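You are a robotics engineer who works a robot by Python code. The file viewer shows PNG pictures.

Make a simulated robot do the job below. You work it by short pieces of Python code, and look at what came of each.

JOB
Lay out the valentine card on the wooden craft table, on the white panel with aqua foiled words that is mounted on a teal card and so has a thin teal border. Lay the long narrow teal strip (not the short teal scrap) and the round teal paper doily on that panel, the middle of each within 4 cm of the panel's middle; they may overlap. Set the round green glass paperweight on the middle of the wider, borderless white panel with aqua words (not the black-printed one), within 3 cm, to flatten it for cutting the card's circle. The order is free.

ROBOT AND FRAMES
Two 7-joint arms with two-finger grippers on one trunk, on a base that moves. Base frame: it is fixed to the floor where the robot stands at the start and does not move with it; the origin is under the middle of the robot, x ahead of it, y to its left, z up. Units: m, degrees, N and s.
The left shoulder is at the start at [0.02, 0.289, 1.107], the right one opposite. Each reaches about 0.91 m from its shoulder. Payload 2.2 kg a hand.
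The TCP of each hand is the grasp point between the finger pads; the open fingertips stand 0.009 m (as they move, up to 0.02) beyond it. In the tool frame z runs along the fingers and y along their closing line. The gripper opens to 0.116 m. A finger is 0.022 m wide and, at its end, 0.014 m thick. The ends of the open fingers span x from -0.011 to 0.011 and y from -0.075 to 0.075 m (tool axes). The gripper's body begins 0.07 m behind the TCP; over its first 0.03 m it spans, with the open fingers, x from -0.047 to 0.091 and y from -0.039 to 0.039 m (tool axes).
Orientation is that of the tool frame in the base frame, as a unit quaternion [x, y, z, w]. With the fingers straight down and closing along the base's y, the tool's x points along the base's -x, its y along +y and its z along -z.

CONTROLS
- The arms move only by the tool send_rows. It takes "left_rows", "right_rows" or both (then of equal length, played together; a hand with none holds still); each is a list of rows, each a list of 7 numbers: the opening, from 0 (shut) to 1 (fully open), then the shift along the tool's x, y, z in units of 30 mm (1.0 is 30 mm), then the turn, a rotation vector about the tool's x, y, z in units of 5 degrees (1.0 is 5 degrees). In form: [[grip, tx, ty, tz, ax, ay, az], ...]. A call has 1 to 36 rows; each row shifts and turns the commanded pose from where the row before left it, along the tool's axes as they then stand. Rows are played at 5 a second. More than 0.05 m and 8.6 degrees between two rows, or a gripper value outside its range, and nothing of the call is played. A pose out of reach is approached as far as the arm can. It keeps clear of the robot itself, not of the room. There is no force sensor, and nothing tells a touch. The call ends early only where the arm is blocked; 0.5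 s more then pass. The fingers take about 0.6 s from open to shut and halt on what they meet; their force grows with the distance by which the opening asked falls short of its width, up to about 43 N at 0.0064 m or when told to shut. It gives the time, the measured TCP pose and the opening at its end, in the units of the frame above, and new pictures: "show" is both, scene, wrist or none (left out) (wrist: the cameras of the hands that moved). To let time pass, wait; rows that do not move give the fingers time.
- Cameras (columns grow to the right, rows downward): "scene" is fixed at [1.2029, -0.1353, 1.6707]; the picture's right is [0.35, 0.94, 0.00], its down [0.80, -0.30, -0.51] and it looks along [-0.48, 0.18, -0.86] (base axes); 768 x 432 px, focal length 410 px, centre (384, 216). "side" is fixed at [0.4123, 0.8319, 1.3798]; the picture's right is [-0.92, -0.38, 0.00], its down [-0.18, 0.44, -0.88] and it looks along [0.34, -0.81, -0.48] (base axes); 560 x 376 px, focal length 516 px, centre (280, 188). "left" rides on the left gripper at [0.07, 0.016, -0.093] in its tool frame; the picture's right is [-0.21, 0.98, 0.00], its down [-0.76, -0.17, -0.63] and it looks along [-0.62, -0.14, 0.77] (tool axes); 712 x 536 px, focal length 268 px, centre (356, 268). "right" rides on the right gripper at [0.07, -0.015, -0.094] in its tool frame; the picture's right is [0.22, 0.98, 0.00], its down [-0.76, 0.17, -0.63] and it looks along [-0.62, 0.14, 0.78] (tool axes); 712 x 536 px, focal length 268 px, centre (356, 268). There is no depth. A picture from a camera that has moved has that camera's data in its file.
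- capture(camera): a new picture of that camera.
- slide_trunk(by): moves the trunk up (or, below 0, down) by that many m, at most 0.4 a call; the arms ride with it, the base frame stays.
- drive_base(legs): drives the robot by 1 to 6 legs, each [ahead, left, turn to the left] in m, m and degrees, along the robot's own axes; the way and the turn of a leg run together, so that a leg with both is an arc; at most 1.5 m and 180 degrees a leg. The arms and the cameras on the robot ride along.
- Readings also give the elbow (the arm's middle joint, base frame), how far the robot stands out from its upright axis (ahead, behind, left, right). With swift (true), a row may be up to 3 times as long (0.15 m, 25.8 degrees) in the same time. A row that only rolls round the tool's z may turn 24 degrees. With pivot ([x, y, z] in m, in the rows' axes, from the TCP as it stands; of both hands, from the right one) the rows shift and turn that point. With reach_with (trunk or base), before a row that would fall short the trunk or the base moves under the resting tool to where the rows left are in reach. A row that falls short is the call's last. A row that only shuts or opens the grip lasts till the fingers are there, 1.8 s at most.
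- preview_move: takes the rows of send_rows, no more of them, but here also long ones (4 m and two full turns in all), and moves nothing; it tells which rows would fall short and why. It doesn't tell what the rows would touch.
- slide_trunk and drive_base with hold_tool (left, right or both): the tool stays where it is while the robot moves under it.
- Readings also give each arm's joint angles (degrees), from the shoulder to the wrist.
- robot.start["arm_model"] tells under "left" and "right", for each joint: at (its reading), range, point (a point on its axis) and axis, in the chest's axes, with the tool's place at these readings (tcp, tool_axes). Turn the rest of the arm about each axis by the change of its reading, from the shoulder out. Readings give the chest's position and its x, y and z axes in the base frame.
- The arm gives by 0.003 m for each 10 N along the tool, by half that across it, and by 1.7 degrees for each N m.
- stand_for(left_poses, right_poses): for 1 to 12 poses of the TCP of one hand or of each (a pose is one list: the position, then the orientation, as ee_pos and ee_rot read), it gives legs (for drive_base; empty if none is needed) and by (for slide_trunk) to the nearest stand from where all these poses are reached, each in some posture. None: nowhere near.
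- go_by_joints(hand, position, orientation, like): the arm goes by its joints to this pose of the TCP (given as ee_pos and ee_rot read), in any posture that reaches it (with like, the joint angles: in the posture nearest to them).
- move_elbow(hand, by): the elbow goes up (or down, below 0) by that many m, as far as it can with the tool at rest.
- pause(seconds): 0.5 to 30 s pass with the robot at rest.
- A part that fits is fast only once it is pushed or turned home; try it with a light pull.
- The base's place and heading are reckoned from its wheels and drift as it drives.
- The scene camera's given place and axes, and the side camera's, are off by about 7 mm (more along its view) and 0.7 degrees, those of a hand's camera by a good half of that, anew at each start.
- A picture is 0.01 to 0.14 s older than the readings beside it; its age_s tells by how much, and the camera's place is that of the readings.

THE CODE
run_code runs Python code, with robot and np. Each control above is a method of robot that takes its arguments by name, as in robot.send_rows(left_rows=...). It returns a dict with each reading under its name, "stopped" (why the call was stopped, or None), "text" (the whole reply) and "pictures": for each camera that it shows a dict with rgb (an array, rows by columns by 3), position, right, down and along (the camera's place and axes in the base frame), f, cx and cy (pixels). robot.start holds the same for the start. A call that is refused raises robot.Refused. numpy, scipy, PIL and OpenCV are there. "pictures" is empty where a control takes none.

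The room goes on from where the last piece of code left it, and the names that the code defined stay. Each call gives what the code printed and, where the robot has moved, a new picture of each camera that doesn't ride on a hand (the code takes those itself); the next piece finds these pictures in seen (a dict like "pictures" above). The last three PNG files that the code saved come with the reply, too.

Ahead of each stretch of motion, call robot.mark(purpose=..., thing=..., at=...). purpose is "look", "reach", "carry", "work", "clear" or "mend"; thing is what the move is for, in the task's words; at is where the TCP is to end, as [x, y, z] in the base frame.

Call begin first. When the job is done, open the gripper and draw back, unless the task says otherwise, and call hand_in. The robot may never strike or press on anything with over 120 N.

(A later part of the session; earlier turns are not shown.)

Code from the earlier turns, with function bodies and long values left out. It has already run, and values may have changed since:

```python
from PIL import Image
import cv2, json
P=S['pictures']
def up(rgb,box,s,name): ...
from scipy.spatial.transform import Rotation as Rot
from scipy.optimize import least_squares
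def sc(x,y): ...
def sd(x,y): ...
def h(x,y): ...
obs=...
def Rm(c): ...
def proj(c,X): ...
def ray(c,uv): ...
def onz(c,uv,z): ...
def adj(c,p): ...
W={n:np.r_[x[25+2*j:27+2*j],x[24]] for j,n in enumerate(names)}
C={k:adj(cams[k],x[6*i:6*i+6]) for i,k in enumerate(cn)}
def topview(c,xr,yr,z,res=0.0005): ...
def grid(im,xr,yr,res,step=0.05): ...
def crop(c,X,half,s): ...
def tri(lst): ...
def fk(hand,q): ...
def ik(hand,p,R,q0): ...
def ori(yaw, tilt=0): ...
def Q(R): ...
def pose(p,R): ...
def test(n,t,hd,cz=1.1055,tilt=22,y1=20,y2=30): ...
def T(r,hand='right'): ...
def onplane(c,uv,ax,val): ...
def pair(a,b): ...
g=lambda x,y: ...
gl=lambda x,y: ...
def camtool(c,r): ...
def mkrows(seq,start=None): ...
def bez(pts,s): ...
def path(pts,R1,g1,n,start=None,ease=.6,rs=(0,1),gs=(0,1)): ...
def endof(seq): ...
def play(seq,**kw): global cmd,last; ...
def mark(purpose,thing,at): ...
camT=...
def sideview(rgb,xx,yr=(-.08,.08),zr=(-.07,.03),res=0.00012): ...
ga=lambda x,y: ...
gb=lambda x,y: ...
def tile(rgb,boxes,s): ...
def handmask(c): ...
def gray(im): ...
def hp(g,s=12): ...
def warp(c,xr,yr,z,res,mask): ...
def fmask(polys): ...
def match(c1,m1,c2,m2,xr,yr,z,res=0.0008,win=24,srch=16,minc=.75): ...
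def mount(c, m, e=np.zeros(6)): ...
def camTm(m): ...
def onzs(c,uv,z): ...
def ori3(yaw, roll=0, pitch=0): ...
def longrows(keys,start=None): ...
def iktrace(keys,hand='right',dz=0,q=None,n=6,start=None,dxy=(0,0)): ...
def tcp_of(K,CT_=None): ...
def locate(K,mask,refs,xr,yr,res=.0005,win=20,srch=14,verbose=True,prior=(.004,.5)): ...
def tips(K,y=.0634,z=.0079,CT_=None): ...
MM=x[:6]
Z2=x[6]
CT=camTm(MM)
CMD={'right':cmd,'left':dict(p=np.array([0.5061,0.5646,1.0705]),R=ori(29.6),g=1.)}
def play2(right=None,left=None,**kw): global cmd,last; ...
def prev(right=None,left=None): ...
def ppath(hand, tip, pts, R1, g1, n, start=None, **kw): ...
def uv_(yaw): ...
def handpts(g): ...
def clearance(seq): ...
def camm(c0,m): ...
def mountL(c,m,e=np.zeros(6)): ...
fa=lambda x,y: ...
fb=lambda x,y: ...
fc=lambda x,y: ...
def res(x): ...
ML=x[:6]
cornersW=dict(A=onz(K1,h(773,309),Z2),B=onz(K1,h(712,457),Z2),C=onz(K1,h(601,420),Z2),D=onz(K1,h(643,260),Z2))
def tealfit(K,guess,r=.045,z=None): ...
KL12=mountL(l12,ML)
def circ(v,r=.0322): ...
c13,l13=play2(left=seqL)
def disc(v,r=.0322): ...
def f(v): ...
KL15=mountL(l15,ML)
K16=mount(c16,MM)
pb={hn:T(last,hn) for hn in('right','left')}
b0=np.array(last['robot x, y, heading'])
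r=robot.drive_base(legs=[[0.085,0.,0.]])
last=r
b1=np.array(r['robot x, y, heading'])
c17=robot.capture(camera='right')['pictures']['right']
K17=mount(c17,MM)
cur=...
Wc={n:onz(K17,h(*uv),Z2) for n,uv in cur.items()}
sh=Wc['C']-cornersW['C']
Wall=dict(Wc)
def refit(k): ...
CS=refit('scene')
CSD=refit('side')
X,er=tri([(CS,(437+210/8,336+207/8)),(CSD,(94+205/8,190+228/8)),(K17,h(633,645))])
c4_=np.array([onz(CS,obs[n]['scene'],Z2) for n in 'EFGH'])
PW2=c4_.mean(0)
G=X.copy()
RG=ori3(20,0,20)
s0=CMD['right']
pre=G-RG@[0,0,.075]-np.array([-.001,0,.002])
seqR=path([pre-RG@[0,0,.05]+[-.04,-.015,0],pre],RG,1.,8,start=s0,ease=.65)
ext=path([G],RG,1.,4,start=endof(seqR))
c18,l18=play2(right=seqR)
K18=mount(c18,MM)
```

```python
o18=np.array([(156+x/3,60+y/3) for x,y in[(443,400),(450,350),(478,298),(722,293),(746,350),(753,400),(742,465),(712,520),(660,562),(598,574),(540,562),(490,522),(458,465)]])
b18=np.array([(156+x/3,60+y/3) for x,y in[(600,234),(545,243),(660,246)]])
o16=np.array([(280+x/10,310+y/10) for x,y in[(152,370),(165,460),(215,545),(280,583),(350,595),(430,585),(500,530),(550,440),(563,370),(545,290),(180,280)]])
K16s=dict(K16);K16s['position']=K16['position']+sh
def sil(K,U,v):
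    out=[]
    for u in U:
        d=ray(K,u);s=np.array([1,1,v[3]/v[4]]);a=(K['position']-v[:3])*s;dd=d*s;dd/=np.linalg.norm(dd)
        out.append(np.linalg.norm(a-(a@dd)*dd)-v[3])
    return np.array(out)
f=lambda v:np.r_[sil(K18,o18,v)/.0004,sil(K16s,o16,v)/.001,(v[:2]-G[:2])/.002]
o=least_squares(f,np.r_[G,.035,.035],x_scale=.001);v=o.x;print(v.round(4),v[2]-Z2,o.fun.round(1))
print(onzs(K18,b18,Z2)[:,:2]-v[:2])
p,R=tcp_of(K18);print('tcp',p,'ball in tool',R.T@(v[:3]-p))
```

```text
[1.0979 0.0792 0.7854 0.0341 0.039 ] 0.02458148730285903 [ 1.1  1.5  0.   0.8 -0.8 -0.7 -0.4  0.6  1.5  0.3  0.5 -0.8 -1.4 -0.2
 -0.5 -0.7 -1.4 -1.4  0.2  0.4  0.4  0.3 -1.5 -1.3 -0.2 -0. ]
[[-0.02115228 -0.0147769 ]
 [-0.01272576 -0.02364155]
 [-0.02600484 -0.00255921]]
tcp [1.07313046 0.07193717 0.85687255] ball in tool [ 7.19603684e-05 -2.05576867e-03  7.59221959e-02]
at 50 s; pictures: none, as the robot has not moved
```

```python
s0=CMD['right'];Gt=np.r_[v[:2],Z2+.0255];tg=s0['p']+(Gt-p)+[0,0,-.001]
seqR=path([tg],RG,.85,4,start=s0,ease=.8,gs=(.5,1))+[(tg,RG,.5),(tg,RG,.5)]
prev(seqR)
c19,l19=play2(right=seqR);K19=mount(c19,MM);p19,R19=tcp_of(K19);print(p19,Gt)
up(c19['rgb'],(156,100,556,420),3,'a.png')
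```

```text
every row is in reach
t 52.0 stopped None chest [0.2424, 0.088, 1.1054]
  right cmd [1.0998 0.0777 0.7852] meas [1.1008 0.0816 0.7855] drot [-0.2   0.08  0.15] w 0.0665 asked 0.058 [99.2, 16.1, 12.3, 41.3, -19.5, -38.9, 6.5]
  left cmd [0.5906 0.3598 0.9589] meas [0.5884 0.3582 0.964 ] drot [-0.01 -0.11 -0.06] w 0.1132 asked 0.116 [115.3, 30.9, 68.6, 112.1, 114.0, 54.0, -107.7]
[1.1001405  0.0809764  0.78552034] [1.09785955 0.07917791 0.78631631]
at 52 s; pictures: scene, side, a.png
```

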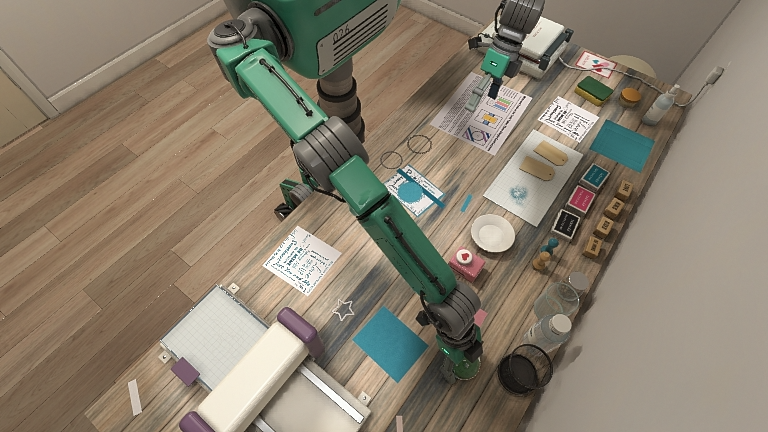

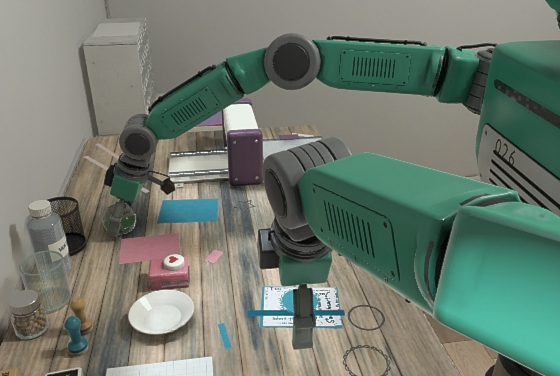

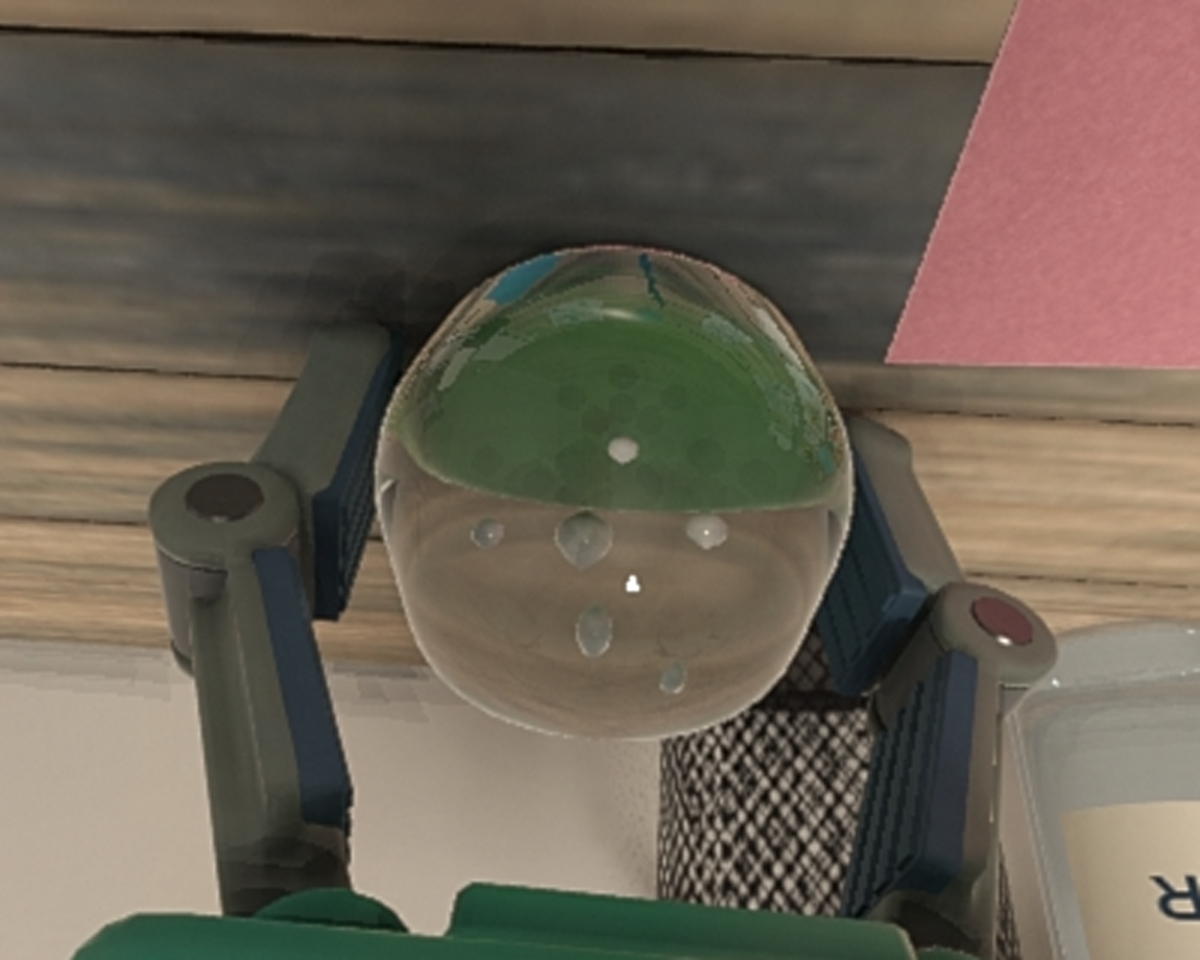

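```python
s0=CMD['right'];RG2=ori3(43,0,20);zg=p19[2]
tg=np.r_[PW2[:2]+[.002,0],s0['p'][2]+.022]
seqR=path([s0['p']+[-.01,-.005,.10],tg+[.06,.04,.065],tg],RG2,.5,14,start=s0,ease=.7,rs=(.1,.95))
ext=path([tg+[0,0,-.024]],RG2,.5,2,start=endof(seqR));ext+=path([tg+[.01,0,.09]],ori3(43,0,12),.9,4,start=endof(ext))
print(np.round([p for p,R,g in seqR],3));prev(seqR+ext)
```

```text
[[ 1.096  0.076  0.799]
 [ 1.084  0.067  0.818]
 [ 1.062  0.052  0.833]
 [ 1.034  0.033  0.845]
 [ 1.001  0.01   0.853]
 [ 0.965 -0.015  0.857]
 [ 0.928 -0.041  0.858]
 [ 0.89  -0.066  0.856]
 [ 0.855 -0.091  0.852]
 [ 0.821 -0.114  0.845]
 [ 0.792 -0.134  0.837]
 [ 0.768 -0.151  0.827]
 [ 0.751 -0.163  0.816]
 [ 0.741 -0.169  0.807]]
every row is in reach
at 52 s; pictures: scene, side
```

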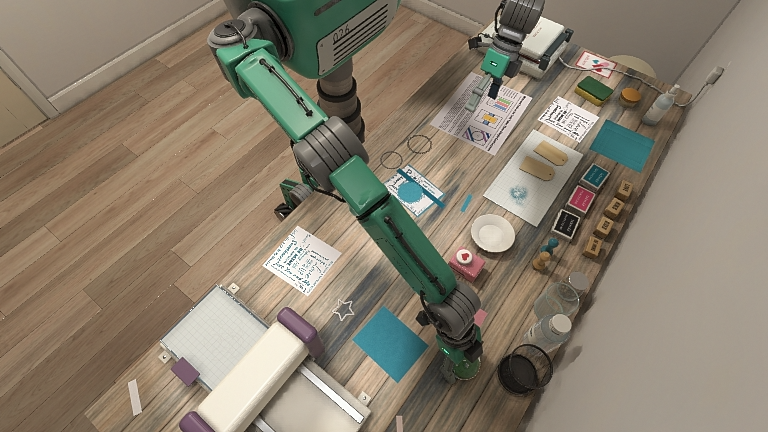

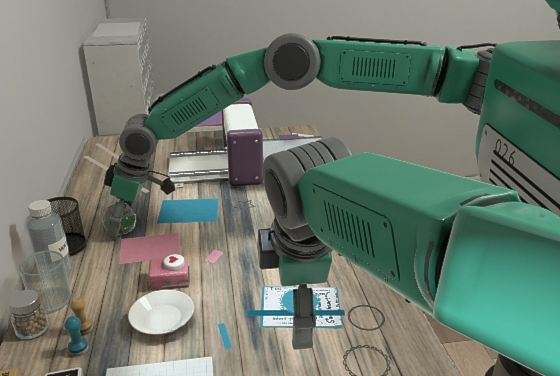

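```python
mark('carry','round green glass paperweight',np.r_[PW2[:2],zg])
c20,l20=play2(right=seqR);K20=mount(c20,MM);p20,R20=tcp_of(K20);print(p20,zg)
up(c20['rgb'],(0,0,712,536),2,'a.png')
```

```text
t 55.4 stopped None chest [0.2405, 0.0854, 1.1057]
  right cmd [ 0.7408 -0.1693  0.8072] meas [ 0.7427 -0.1678  0.8085] drot [-0.   -0.31  0.24] w 0.0566 asked 0.058 [144.6, 29.1, -31.8, 137.7, -47.2, 20.4, -8.5]
  left cmd [0.5906 0.3598 0.9589] meas [0.5887 0.3577 0.964 ] drot [-0.01 -0.11 -0.06] w 0.1132 asked 0.116 [115.1, 30.9, 68.6, 111.8, 114.1, 54.0, -108.0]
[ 0.74350024 -0.16725454  0.80871323] 0.7855203409242727
at 55 s; pictures: scene, side, a.png
```

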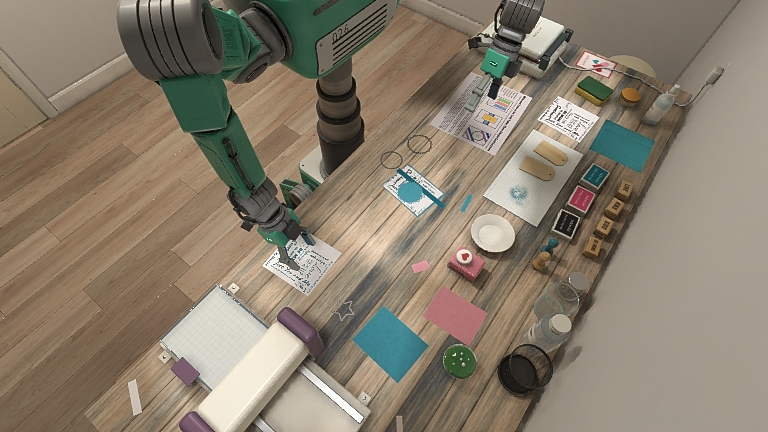

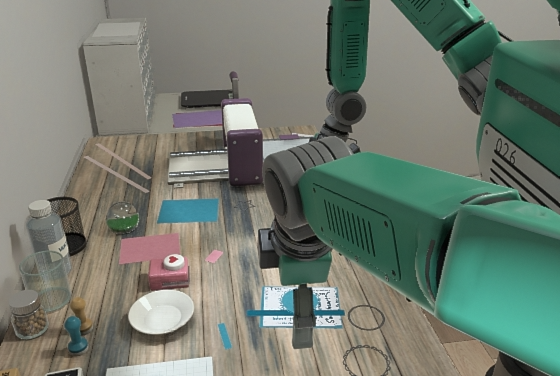

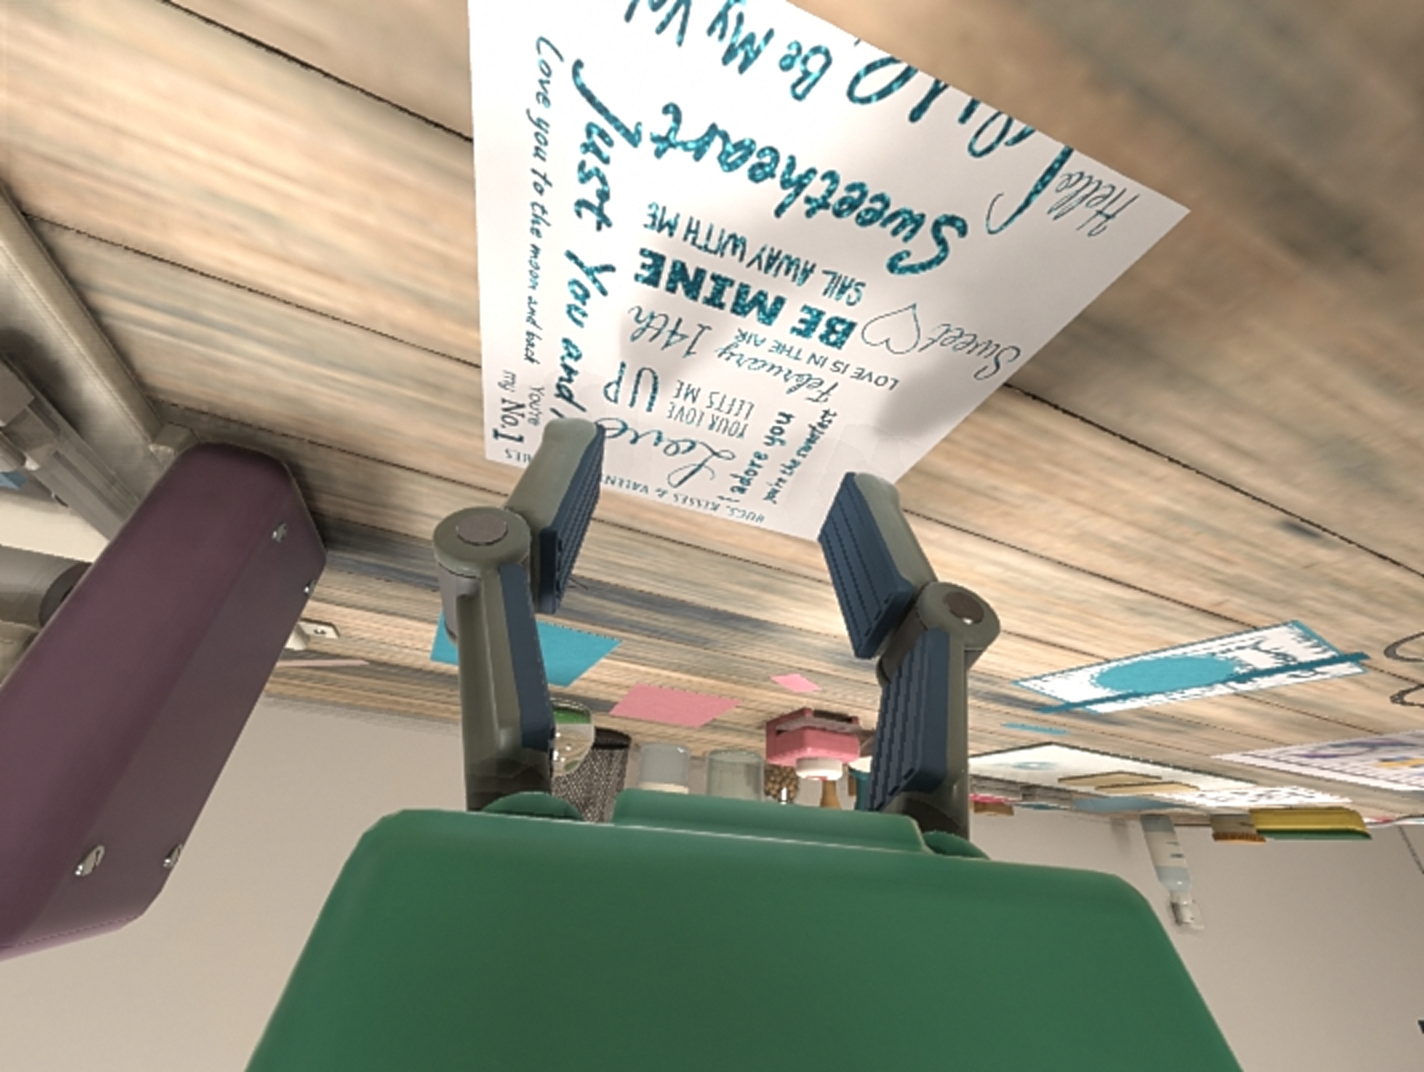

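```python
camT_old=camT
def sideview2(rgb,xx,ct,yr=(-.07,.07),zr=(-.07,.04),res=0.00012):
    global camT
    camT=ct;im=sideview(rgb,xx,yr,zr,res);camT=camT_old;return im
Image.fromarray(sideview2(c19['rgb'],.011,CT)).save('a.png')
tiles=[]
for K,half in((KL12,22),(mountL(l13,ML),22),(KL15,25),(K20,28),(K17,32),(K16s,28)):
    u,v_=proj(K,[1.098,.079,Z2+.03]).astype(int);d=K['position']-[1.098,.079,Z2+.03];print(np.degrees(np.arctan2(d[2],np.hypot(*d[:2]))).round(1),np.linalg.norm(d).round(3))
    # upright pinhole view aimed at the ball
    a=-d/np.linalg.norm(d);r_=np.cross(a,[0,0,1]);r_/=np.linalg.norm(r_);dn=np.cross(a,r_)
    gx,gy=np.meshgrid(np.linspace(-.05,.05,450),np.linspace(-.05,.05,450))
    Pw=np.array([1.098,.079,Z2+.03])+gx[...,None]*r_+gy[...,None]*dn;uvv=proj(K,Pw)-.5
    tiles.append(cv2.remap(np.ascontiguousarray(K['rgb']),uvv[...,0].astype('f4'),uvv[...,1].astype('f4'),cv2.INTER_CUBIC))
Image.fromarray(np.vstack([np.hstack(tiles[:3]),np.hstack(tiles[3:])])).save('b.png')
Image.fromarray(np.hstack([cv2.resize(np.ascontiguousarray(im[y:y+50,x:x+50]),None,fx=8,fy=8,interpolation=cv2.INTER_CUBIC) for im,x,y in((P['scene']['rgb'],437,336),(seen['scene']['rgb'],437,336),(P['side']['rgb'],94,190),(seen['side']['rgb'],94,190))])).save('c.png')
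```

```text
3.5 0.772
1.1 0.737
10.9 0.57
8.8 0.538
28.6 0.398
23.7 0.473
at 55 s; pictures: a.png, b.png, c.png
```

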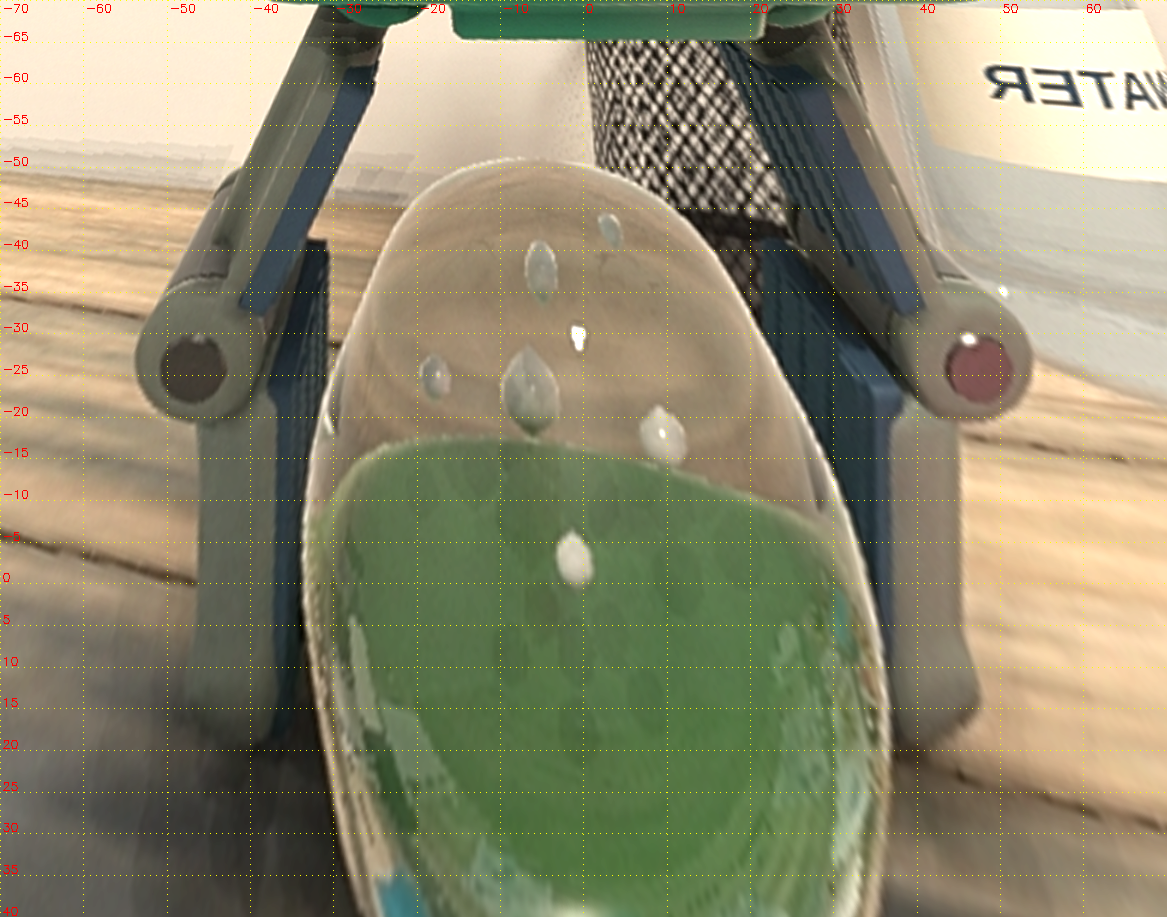

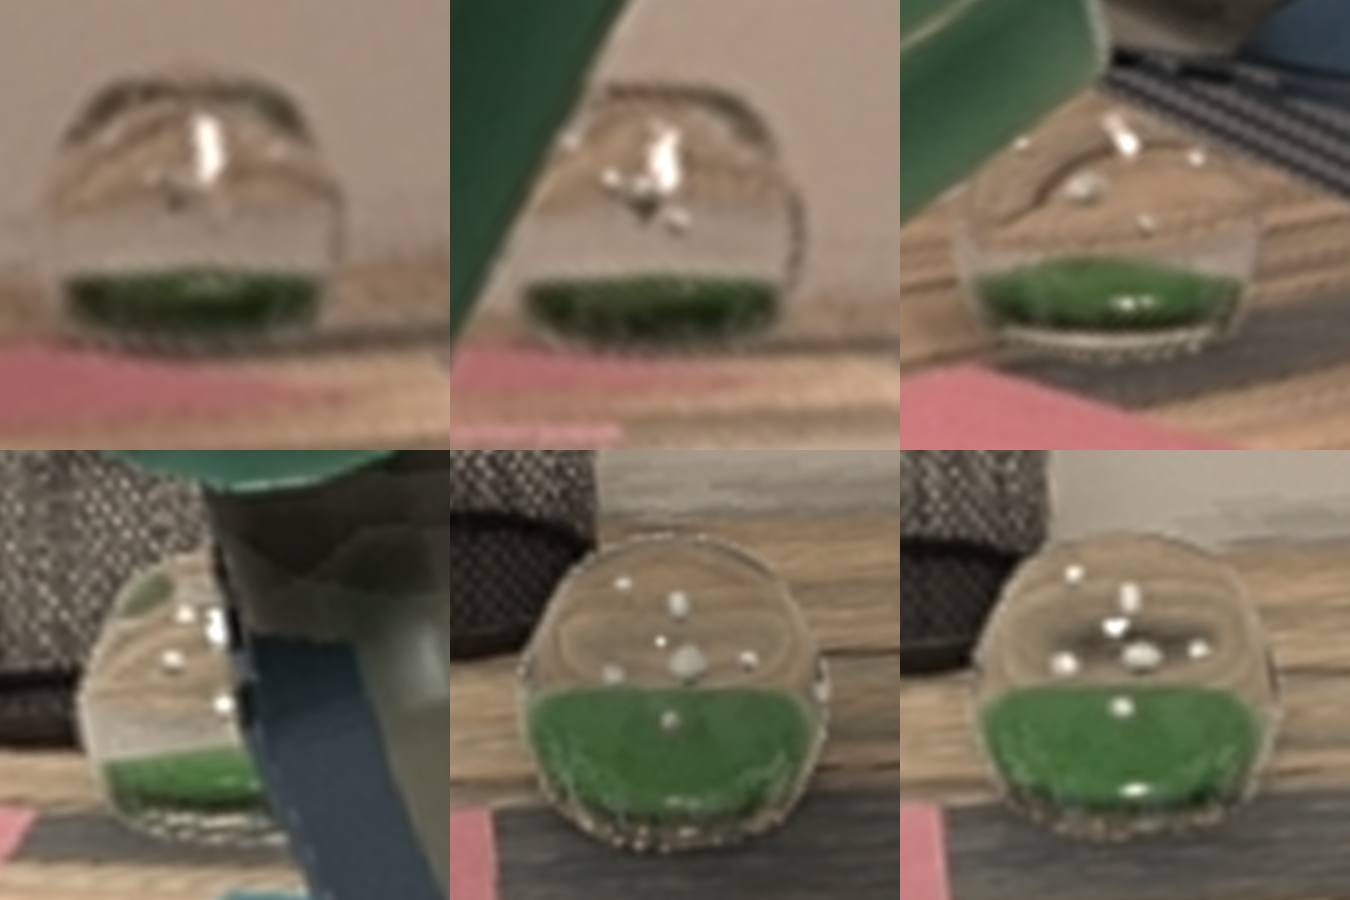

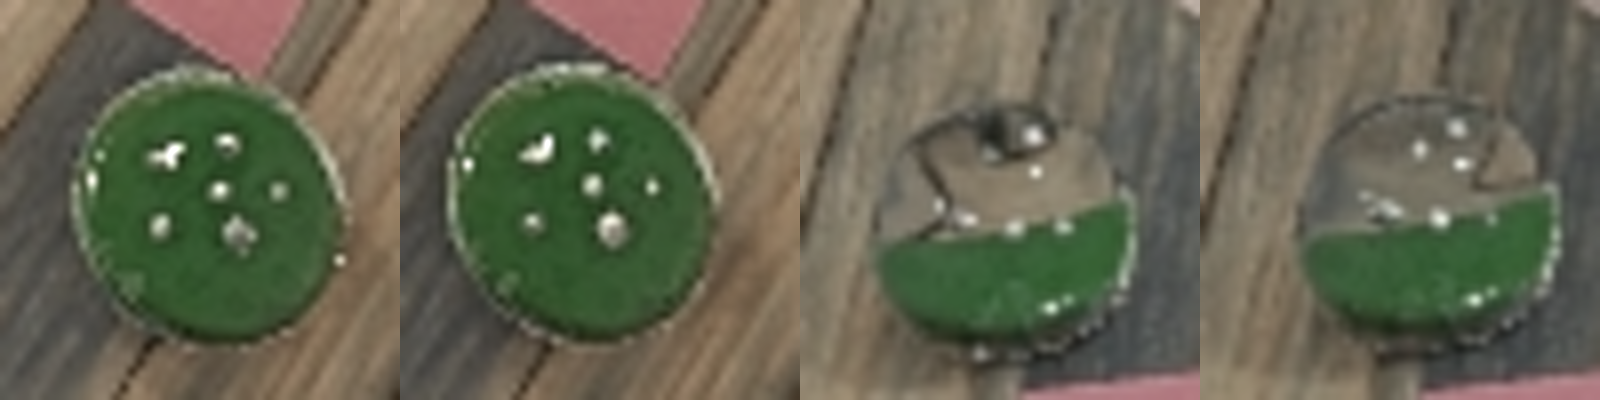

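```python
Image.fromarray(sideview2(c20['rgb'],.011,CT)).save('a.png')
up(c19['rgb'],(196,160,516,360),4,'b.png')
o19=np.array([(156+x/3,100+y/3) for x,y in[(375,470),(385,410),(430,350),(815,365),(845,415),(854,480),(840,560),(805,640),(750,710),(680,735),(600,738),(520,722),(450,680),(405,600),(383,530)]])
f=lambda w:np.r_[sil(K19,o19,np.r_[w,v[3],v[4]])/.0004]
o=least_squares(f,v[:3],x_scale=.001);print(o.x.round(4),o.fun.round(1),'in tool',R19.T@(o.x-p19))
b19=np.array([(156+x/3,100+y/3) for x,y in[(620,245),(540,256),(700,262)]]);print(onzs(K19,b19,Z2)-o.x)
print(last['text'])
```

```text
[1.099  0.0804 0.7833] [ 2.2  2.5 -3.2 -2.5  1.1  1.2 -0.2  0.2  2.6 -0.5 -2.7 -1.3  1.  -0.9
  0. ] in tool [ 0.00198756 -0.00018396  0.00160858]
[[-0.02136662 -0.01424827 -0.02251235]
 [-0.01320373 -0.02257432 -0.02251235]
 [-0.02528735 -0.00333603 -0.02251235]]
time: 55.4
left_ee_pos: [0.5887, 0.3577, 0.964]
left_ee_rot: [-0.254, 0.948, -0.184, 0.05]
left_width: 0.1132
left_joint angles: [115.1, 30.9, 68.6, 111.8, 114.1, 54.0, -108.0]
left_elbow: [0.2948, 0.6349, 1.2337]
right_ee_pos: [0.7427, -0.1678, 0.8085]
right_ee_rot: [-0.359, 0.917, 0.065, 0.164]
right_width: 0.0566
right_joint angles: [144.6, 29.1, -31.8, 137.7, -47.2, 20.4, -8.5]
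right_elbow: [0.664, -0.2215, 1.3443]
right joints allow a turn about the tool's z of: [300.0, -220.0]
trunk travel left (down, up): [-0.249, 0.241]
robot x, y, heading: [0.2377, 0.0864, 29.7]
stands out: [0.491, 0.309, 0.523, 0.561]
chest position: [0.2405, 0.0854, 1.1057]
chest axes: [[0.8694, 0.4941, -0.0035], [-0.4941, 0.8694, 0.0014], [0.0038, 0.0005, 1.0]]
at 55 s; pictures: a.png, b.png
```

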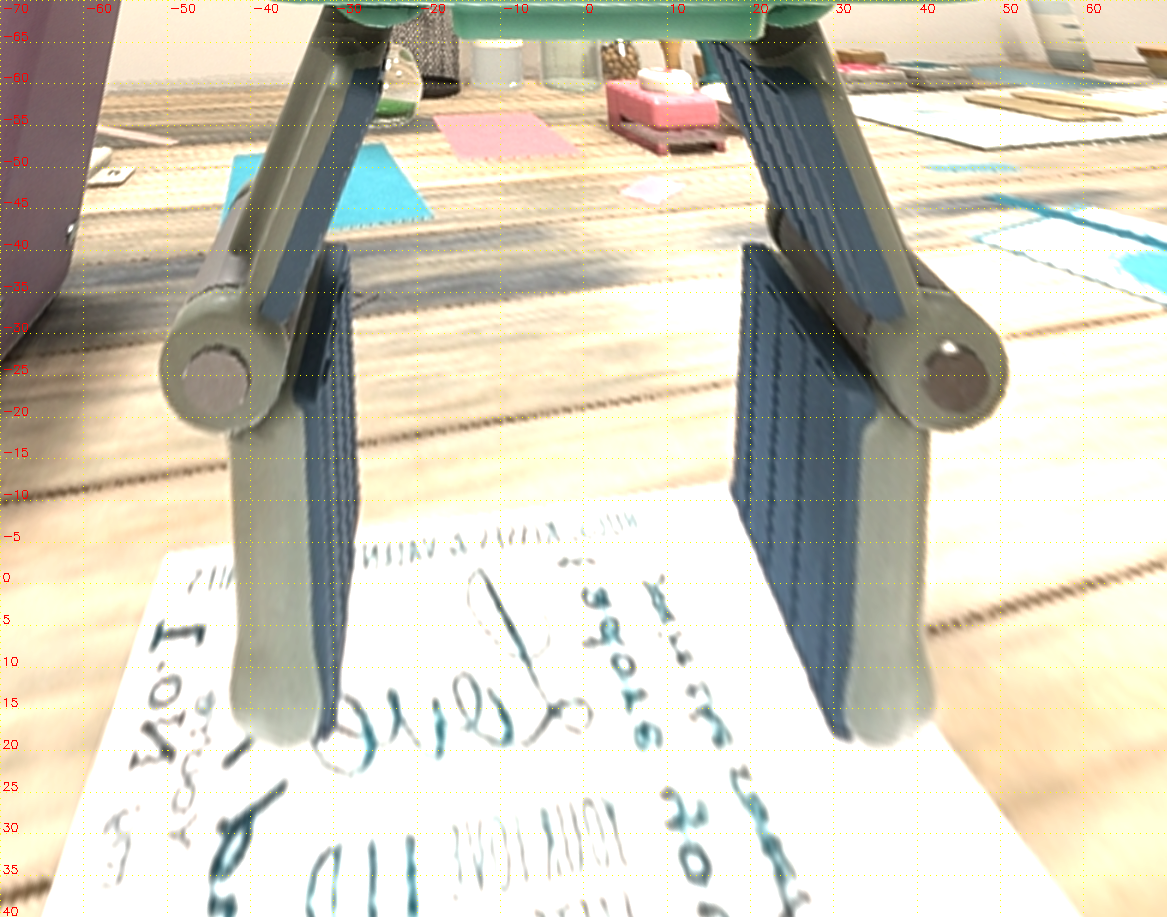

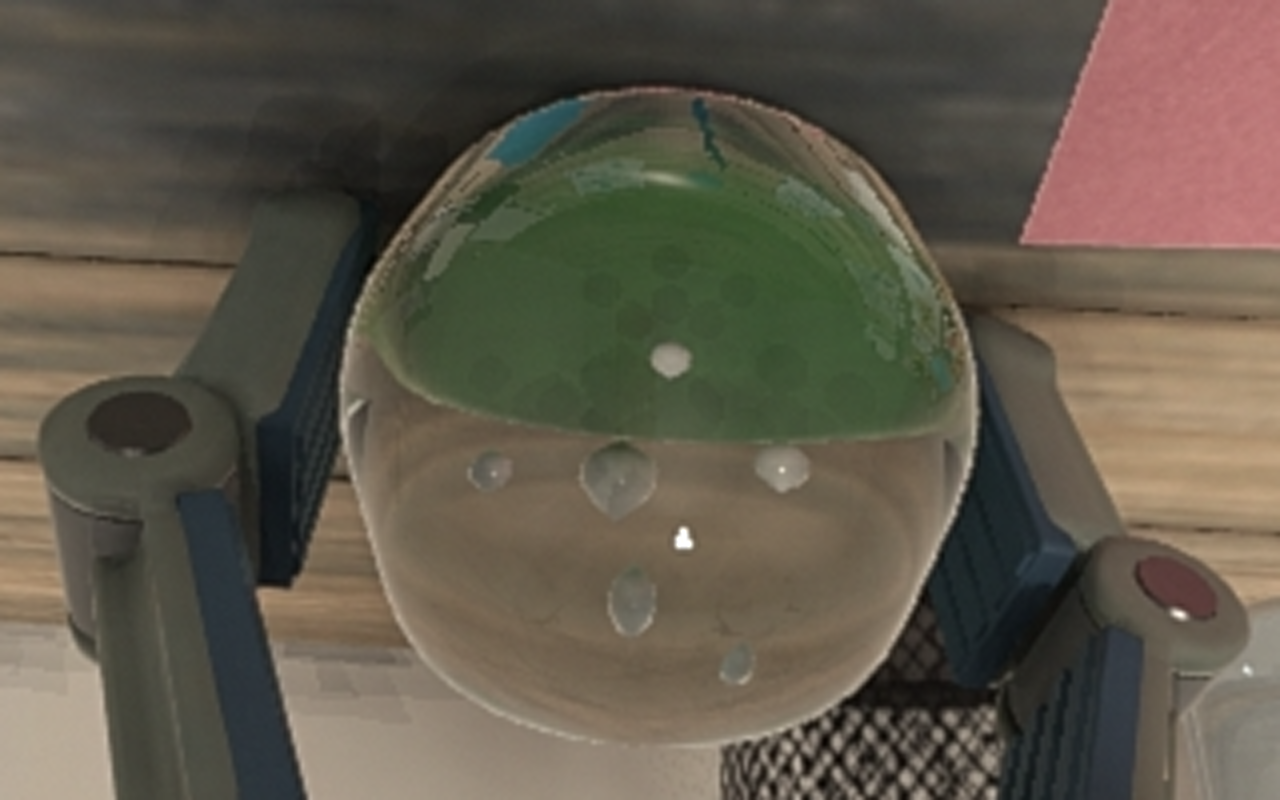

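```python
def shiftof(k,x,y):
    a=gray(P[k]['rgb'])[y:y+50,x:x+50];b=gray(seen[k]['rgb'])[y:y+50,x:x+50]
    def cen(im):
        im=im[y:y+50,x:x+50].astype('f4');m=np.clip((im[...,1]-(im[...,0]+im[...,2])/2-12)/15,0,1)
        yy,xx=np.mgrid[:50,:50];return np.array([(m*xx).sum(),(m*yy).sum()])/m.sum()
    return cen(seen[k]['rgb'])-cen(P[k]['rgb'])
dsn=shiftof('scene',437,336);u0=proj(CS,v[:3]);Bn=onz(CS,u0+dsn,v[2]);print(dsn,Bn,Bn-v[:3])
RG=ori3(20,0,18)
Gt=np.r_[Bn[:2],Z2+.0228]
s0=CMD['right'];pre=Gt-RG@[0,0,.07]
seqR=path([s0['p']+[.05,.035,.09],pre-RG@[0,0,.06]+[-.05,-.03,0],pre],RG,1.,12,start=s0,ease=.6,rs=(0,.85),gs=(.1,.7))
ext=path([Gt],RG,1.,4,start=endof(seqR));prev(seqR+ext);print(np.round([p for p,R,g in seqR],3))
mark('mend','round green glass paperweight',Gt)
c21,l21=play2(right=seqR);K21=mount(c21,MM);p21,R21=tcp_of(K21);print(p21)
up(c21['rgb'],(156,60,556,400),3,'a.png')
```

```text
[-3.29410875 -0.66071052] [1.09412667 0.07340234 0.7853978 ] [-0.00373288 -0.00577558  0.        ]
every row is in reach
[[ 0.751 -0.162  0.822]
 [ 0.769 -0.149  0.839]
 [ 0.795 -0.13   0.856]
 [ 0.827 -0.106  0.869]
 [ 0.862 -0.08   0.878]
 [ 0.9   -0.053  0.884]
 [ 0.937 -0.026  0.886]
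 [ 0.974  0.     0.884]
 [ 1.008  0.024  0.879]
 [ 1.037  0.043  0.871]
 [ 1.059  0.058  0.86 ]
 [ 1.074  0.066  0.85 ]]
t 58.5 stopped None chest [0.2418, 0.0869, 1.1071]
  right cmd [1.0738 0.066  0.8502] meas [1.0758 0.0697 0.8512] drot [-0.16 -0.14  0.2 ] w 0.1142 asked 0.116 [112.4, 17.2, 8.9, 56.2, -20.8, -38.9, 8.9]
  left cmd [0.5906 0.3598 0.9589] meas [0.5885 0.3578 0.9642] drot [-0.01 -0.11 -0.06] w 0.1132 asked 0.116 [115.3, 30.9, 68.6, 112.1, 114.0, 54.0, -107.7]
[1.07657106 0.06931167 0.85212114]
at 58 s; pictures: scene, side, a.png
```

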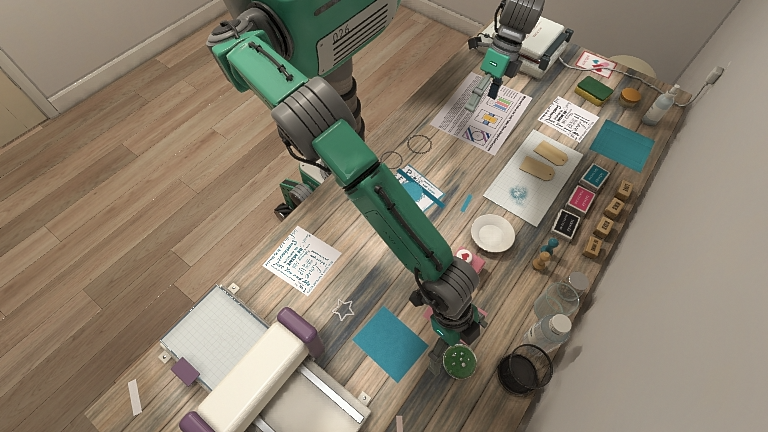

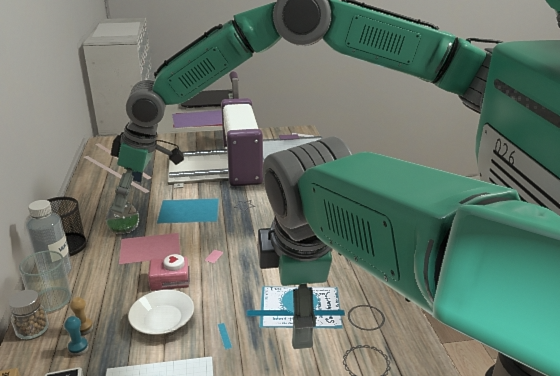

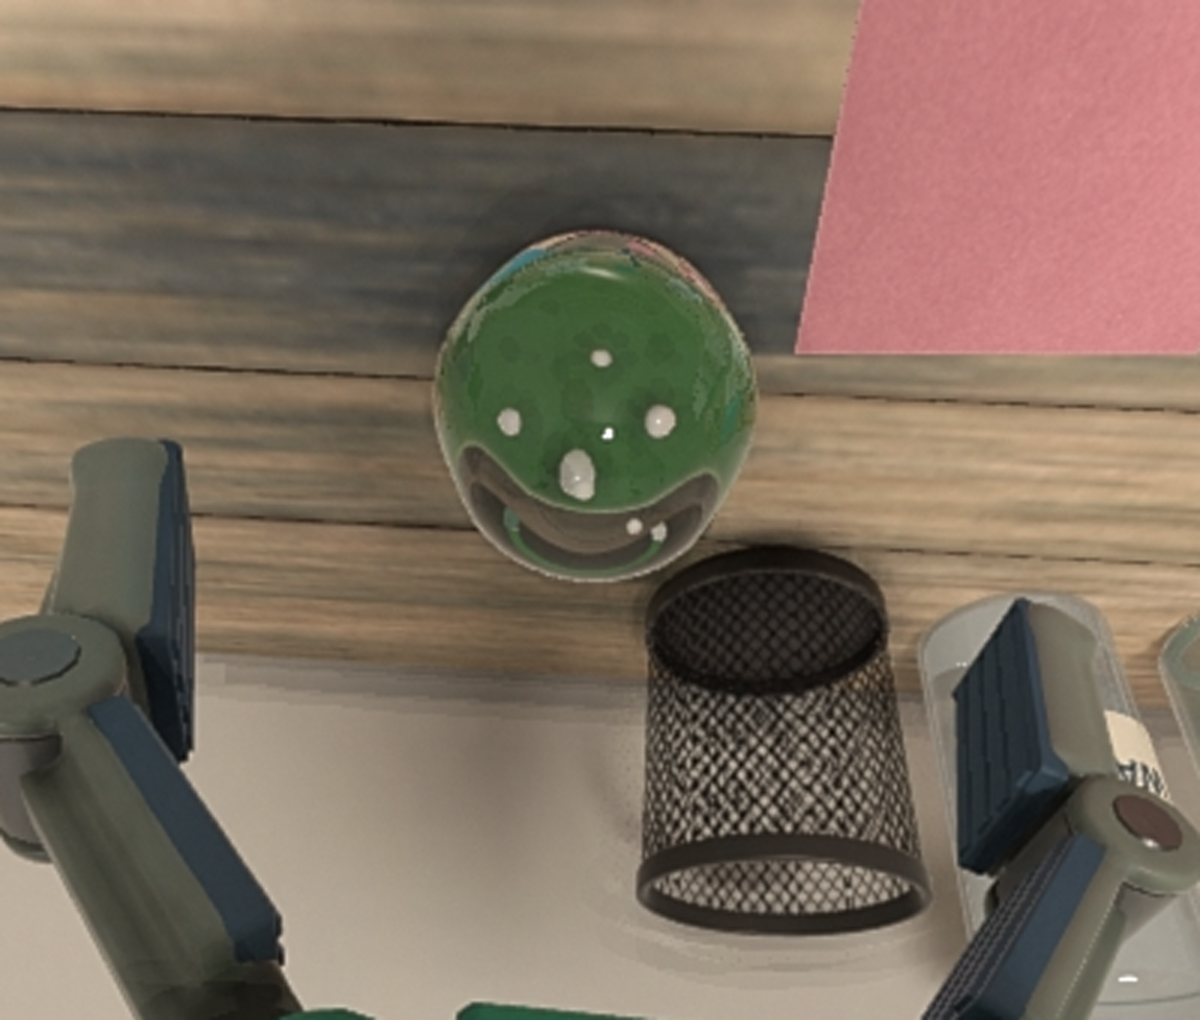

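```python
o21=np.array([(156+x/3,60+y/3) for x,y in[(434,398),(441,350),(470,298),(725,295),(750,350),(758,400),(746,468),(714,528),(662,568),(596,582),(535,569),(483,528),(450,468)]])
o=least_squares(lambda w:sil(K21,o21,np.r_[w,v[2:]])/.0004,Bn[:2],x_scale=.001);print(o.x,o.fun.round(1))
Gt=np.r_[o.x,Z2+.026]+RG@[0,0,.0027];print(Gt)
s0=CMD['right'];tg=s0['p']+(Gt-p21)
seqR=path([tg],RG,.85,4,start=s0,ease=.8,gs=(.5,1))+[(tg,RG,0.),(tg,RG,0.)]
c22,l22=play2(right=seqR);K22=mount(c22,MM);p22,R22=tcp_of(K22);print(p22,Gt)
up(c22['rgb'],(156,100,556,420),3,'a.png');Image.fromarray(sideview2(c22['rgb'],.011,CT)).save('b.png')
```

```text
[1.09605792 0.07334722] [ 1.4  1.8 -0.1  0.1 -0.3  0.1 -0.2  1.2  1.1  0.3  0.3 -0.7 -1.6]
[1.09684195 0.07363259 0.78424846]
t 61.3 stopped None chest [0.2419, 0.0871, 1.107]
  right cmd [1.0941 0.0703 0.7823] meas [1.0955 0.072  0.7844] drot [-0.25  0.2  -0.01] w 0.0667 asked 0.0 [99.5, 16.6, 12.0, 41.6, -18.7, -40.8, 5.3]
  left cmd [0.5906 0.3598 0.9589] meas [0.5886 0.358  0.9639] drot [-0.05 -0.02 -0.19] w 0.1132 asked 0.116 [115.2, 30.9, 68.6, 112.1, 114.0, 54.0, -107.7]
[1.09586054 0.07264021 0.78381106] [1.09684195 0.07363259 0.78424846]
at 61 s; pictures: scene, side, a.png, b.png
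```

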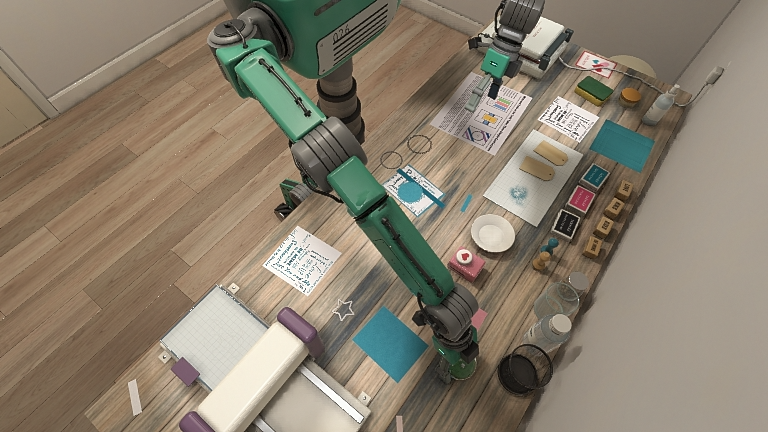

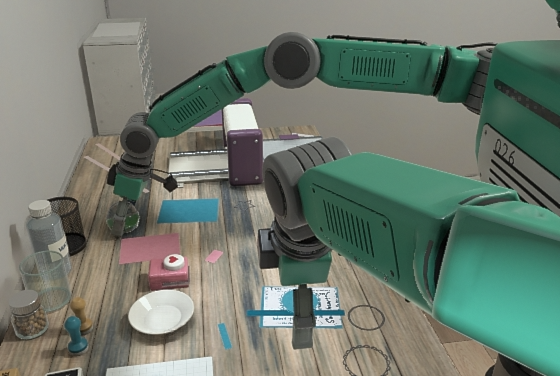

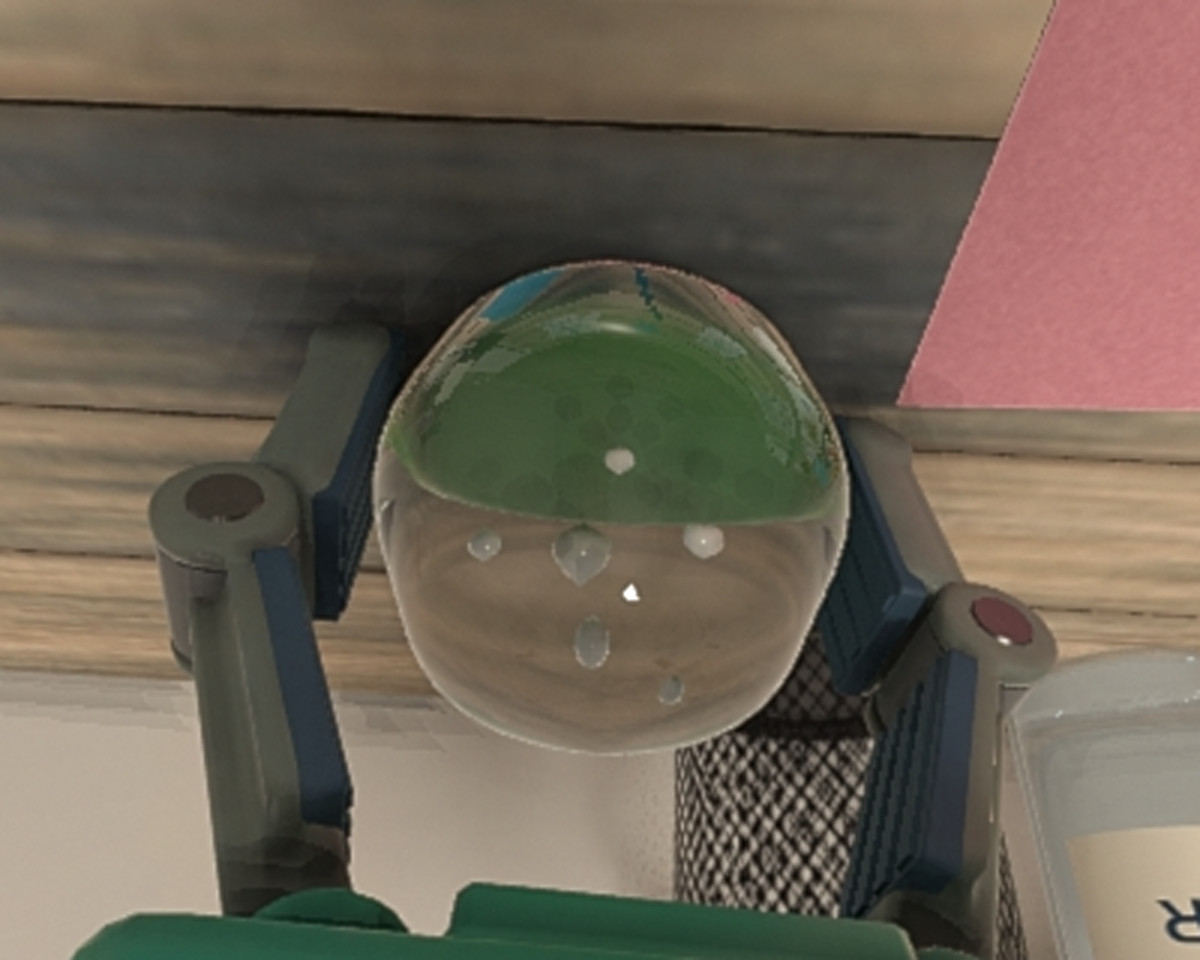

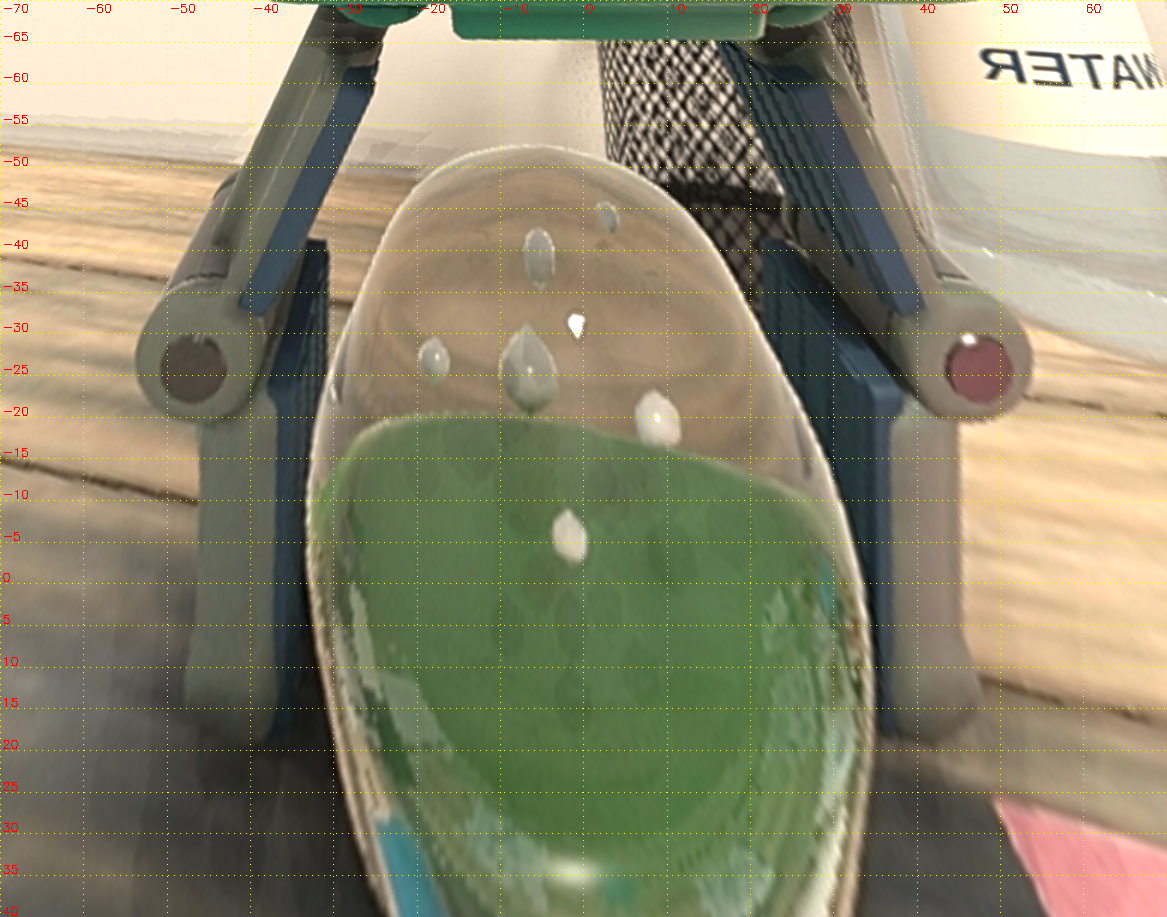

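```python
s0=CMD['right'];tg=s0['p']+[0,0,.015]
mark('carry','round green glass paperweight',np.r_[PW2[:2],p22[2]])
c23,l23=play2(right=path([tg],RG,0.,4,start=s0,ease=.9));K23=mount(c23,MM);p23,R23=tcp_of(K23);print(p23-p22)
up(c23['rgb'],(156,100,556,420),3,'a.png')
```

```text
t 62.5 stopped None chest [0.2421, 0.0857, 1.1041]
  right cmd [1.0941 0.0703 0.7973] meas [1.0951 0.0733 0.7983] drot [-0.14  0.22 -0.03] w 0.0667 asked 0.0 [101.4, 16.6, 11.5, 43.0, -18.9, -41.2, 5.7]
  left cmd [0.5906 0.3598 0.9589] meas [0.589  0.3578 0.964 ] drot [-0.05 -0.02 -0.19] w 0.1132 asked 0.116 [115.3, 31.0, 68.6, 112.2, 114.0, 53.9, -107.6]
[0.00057774 0.00024491 0.01373039]
at 62 s; pictures: scene, side, a.png
```

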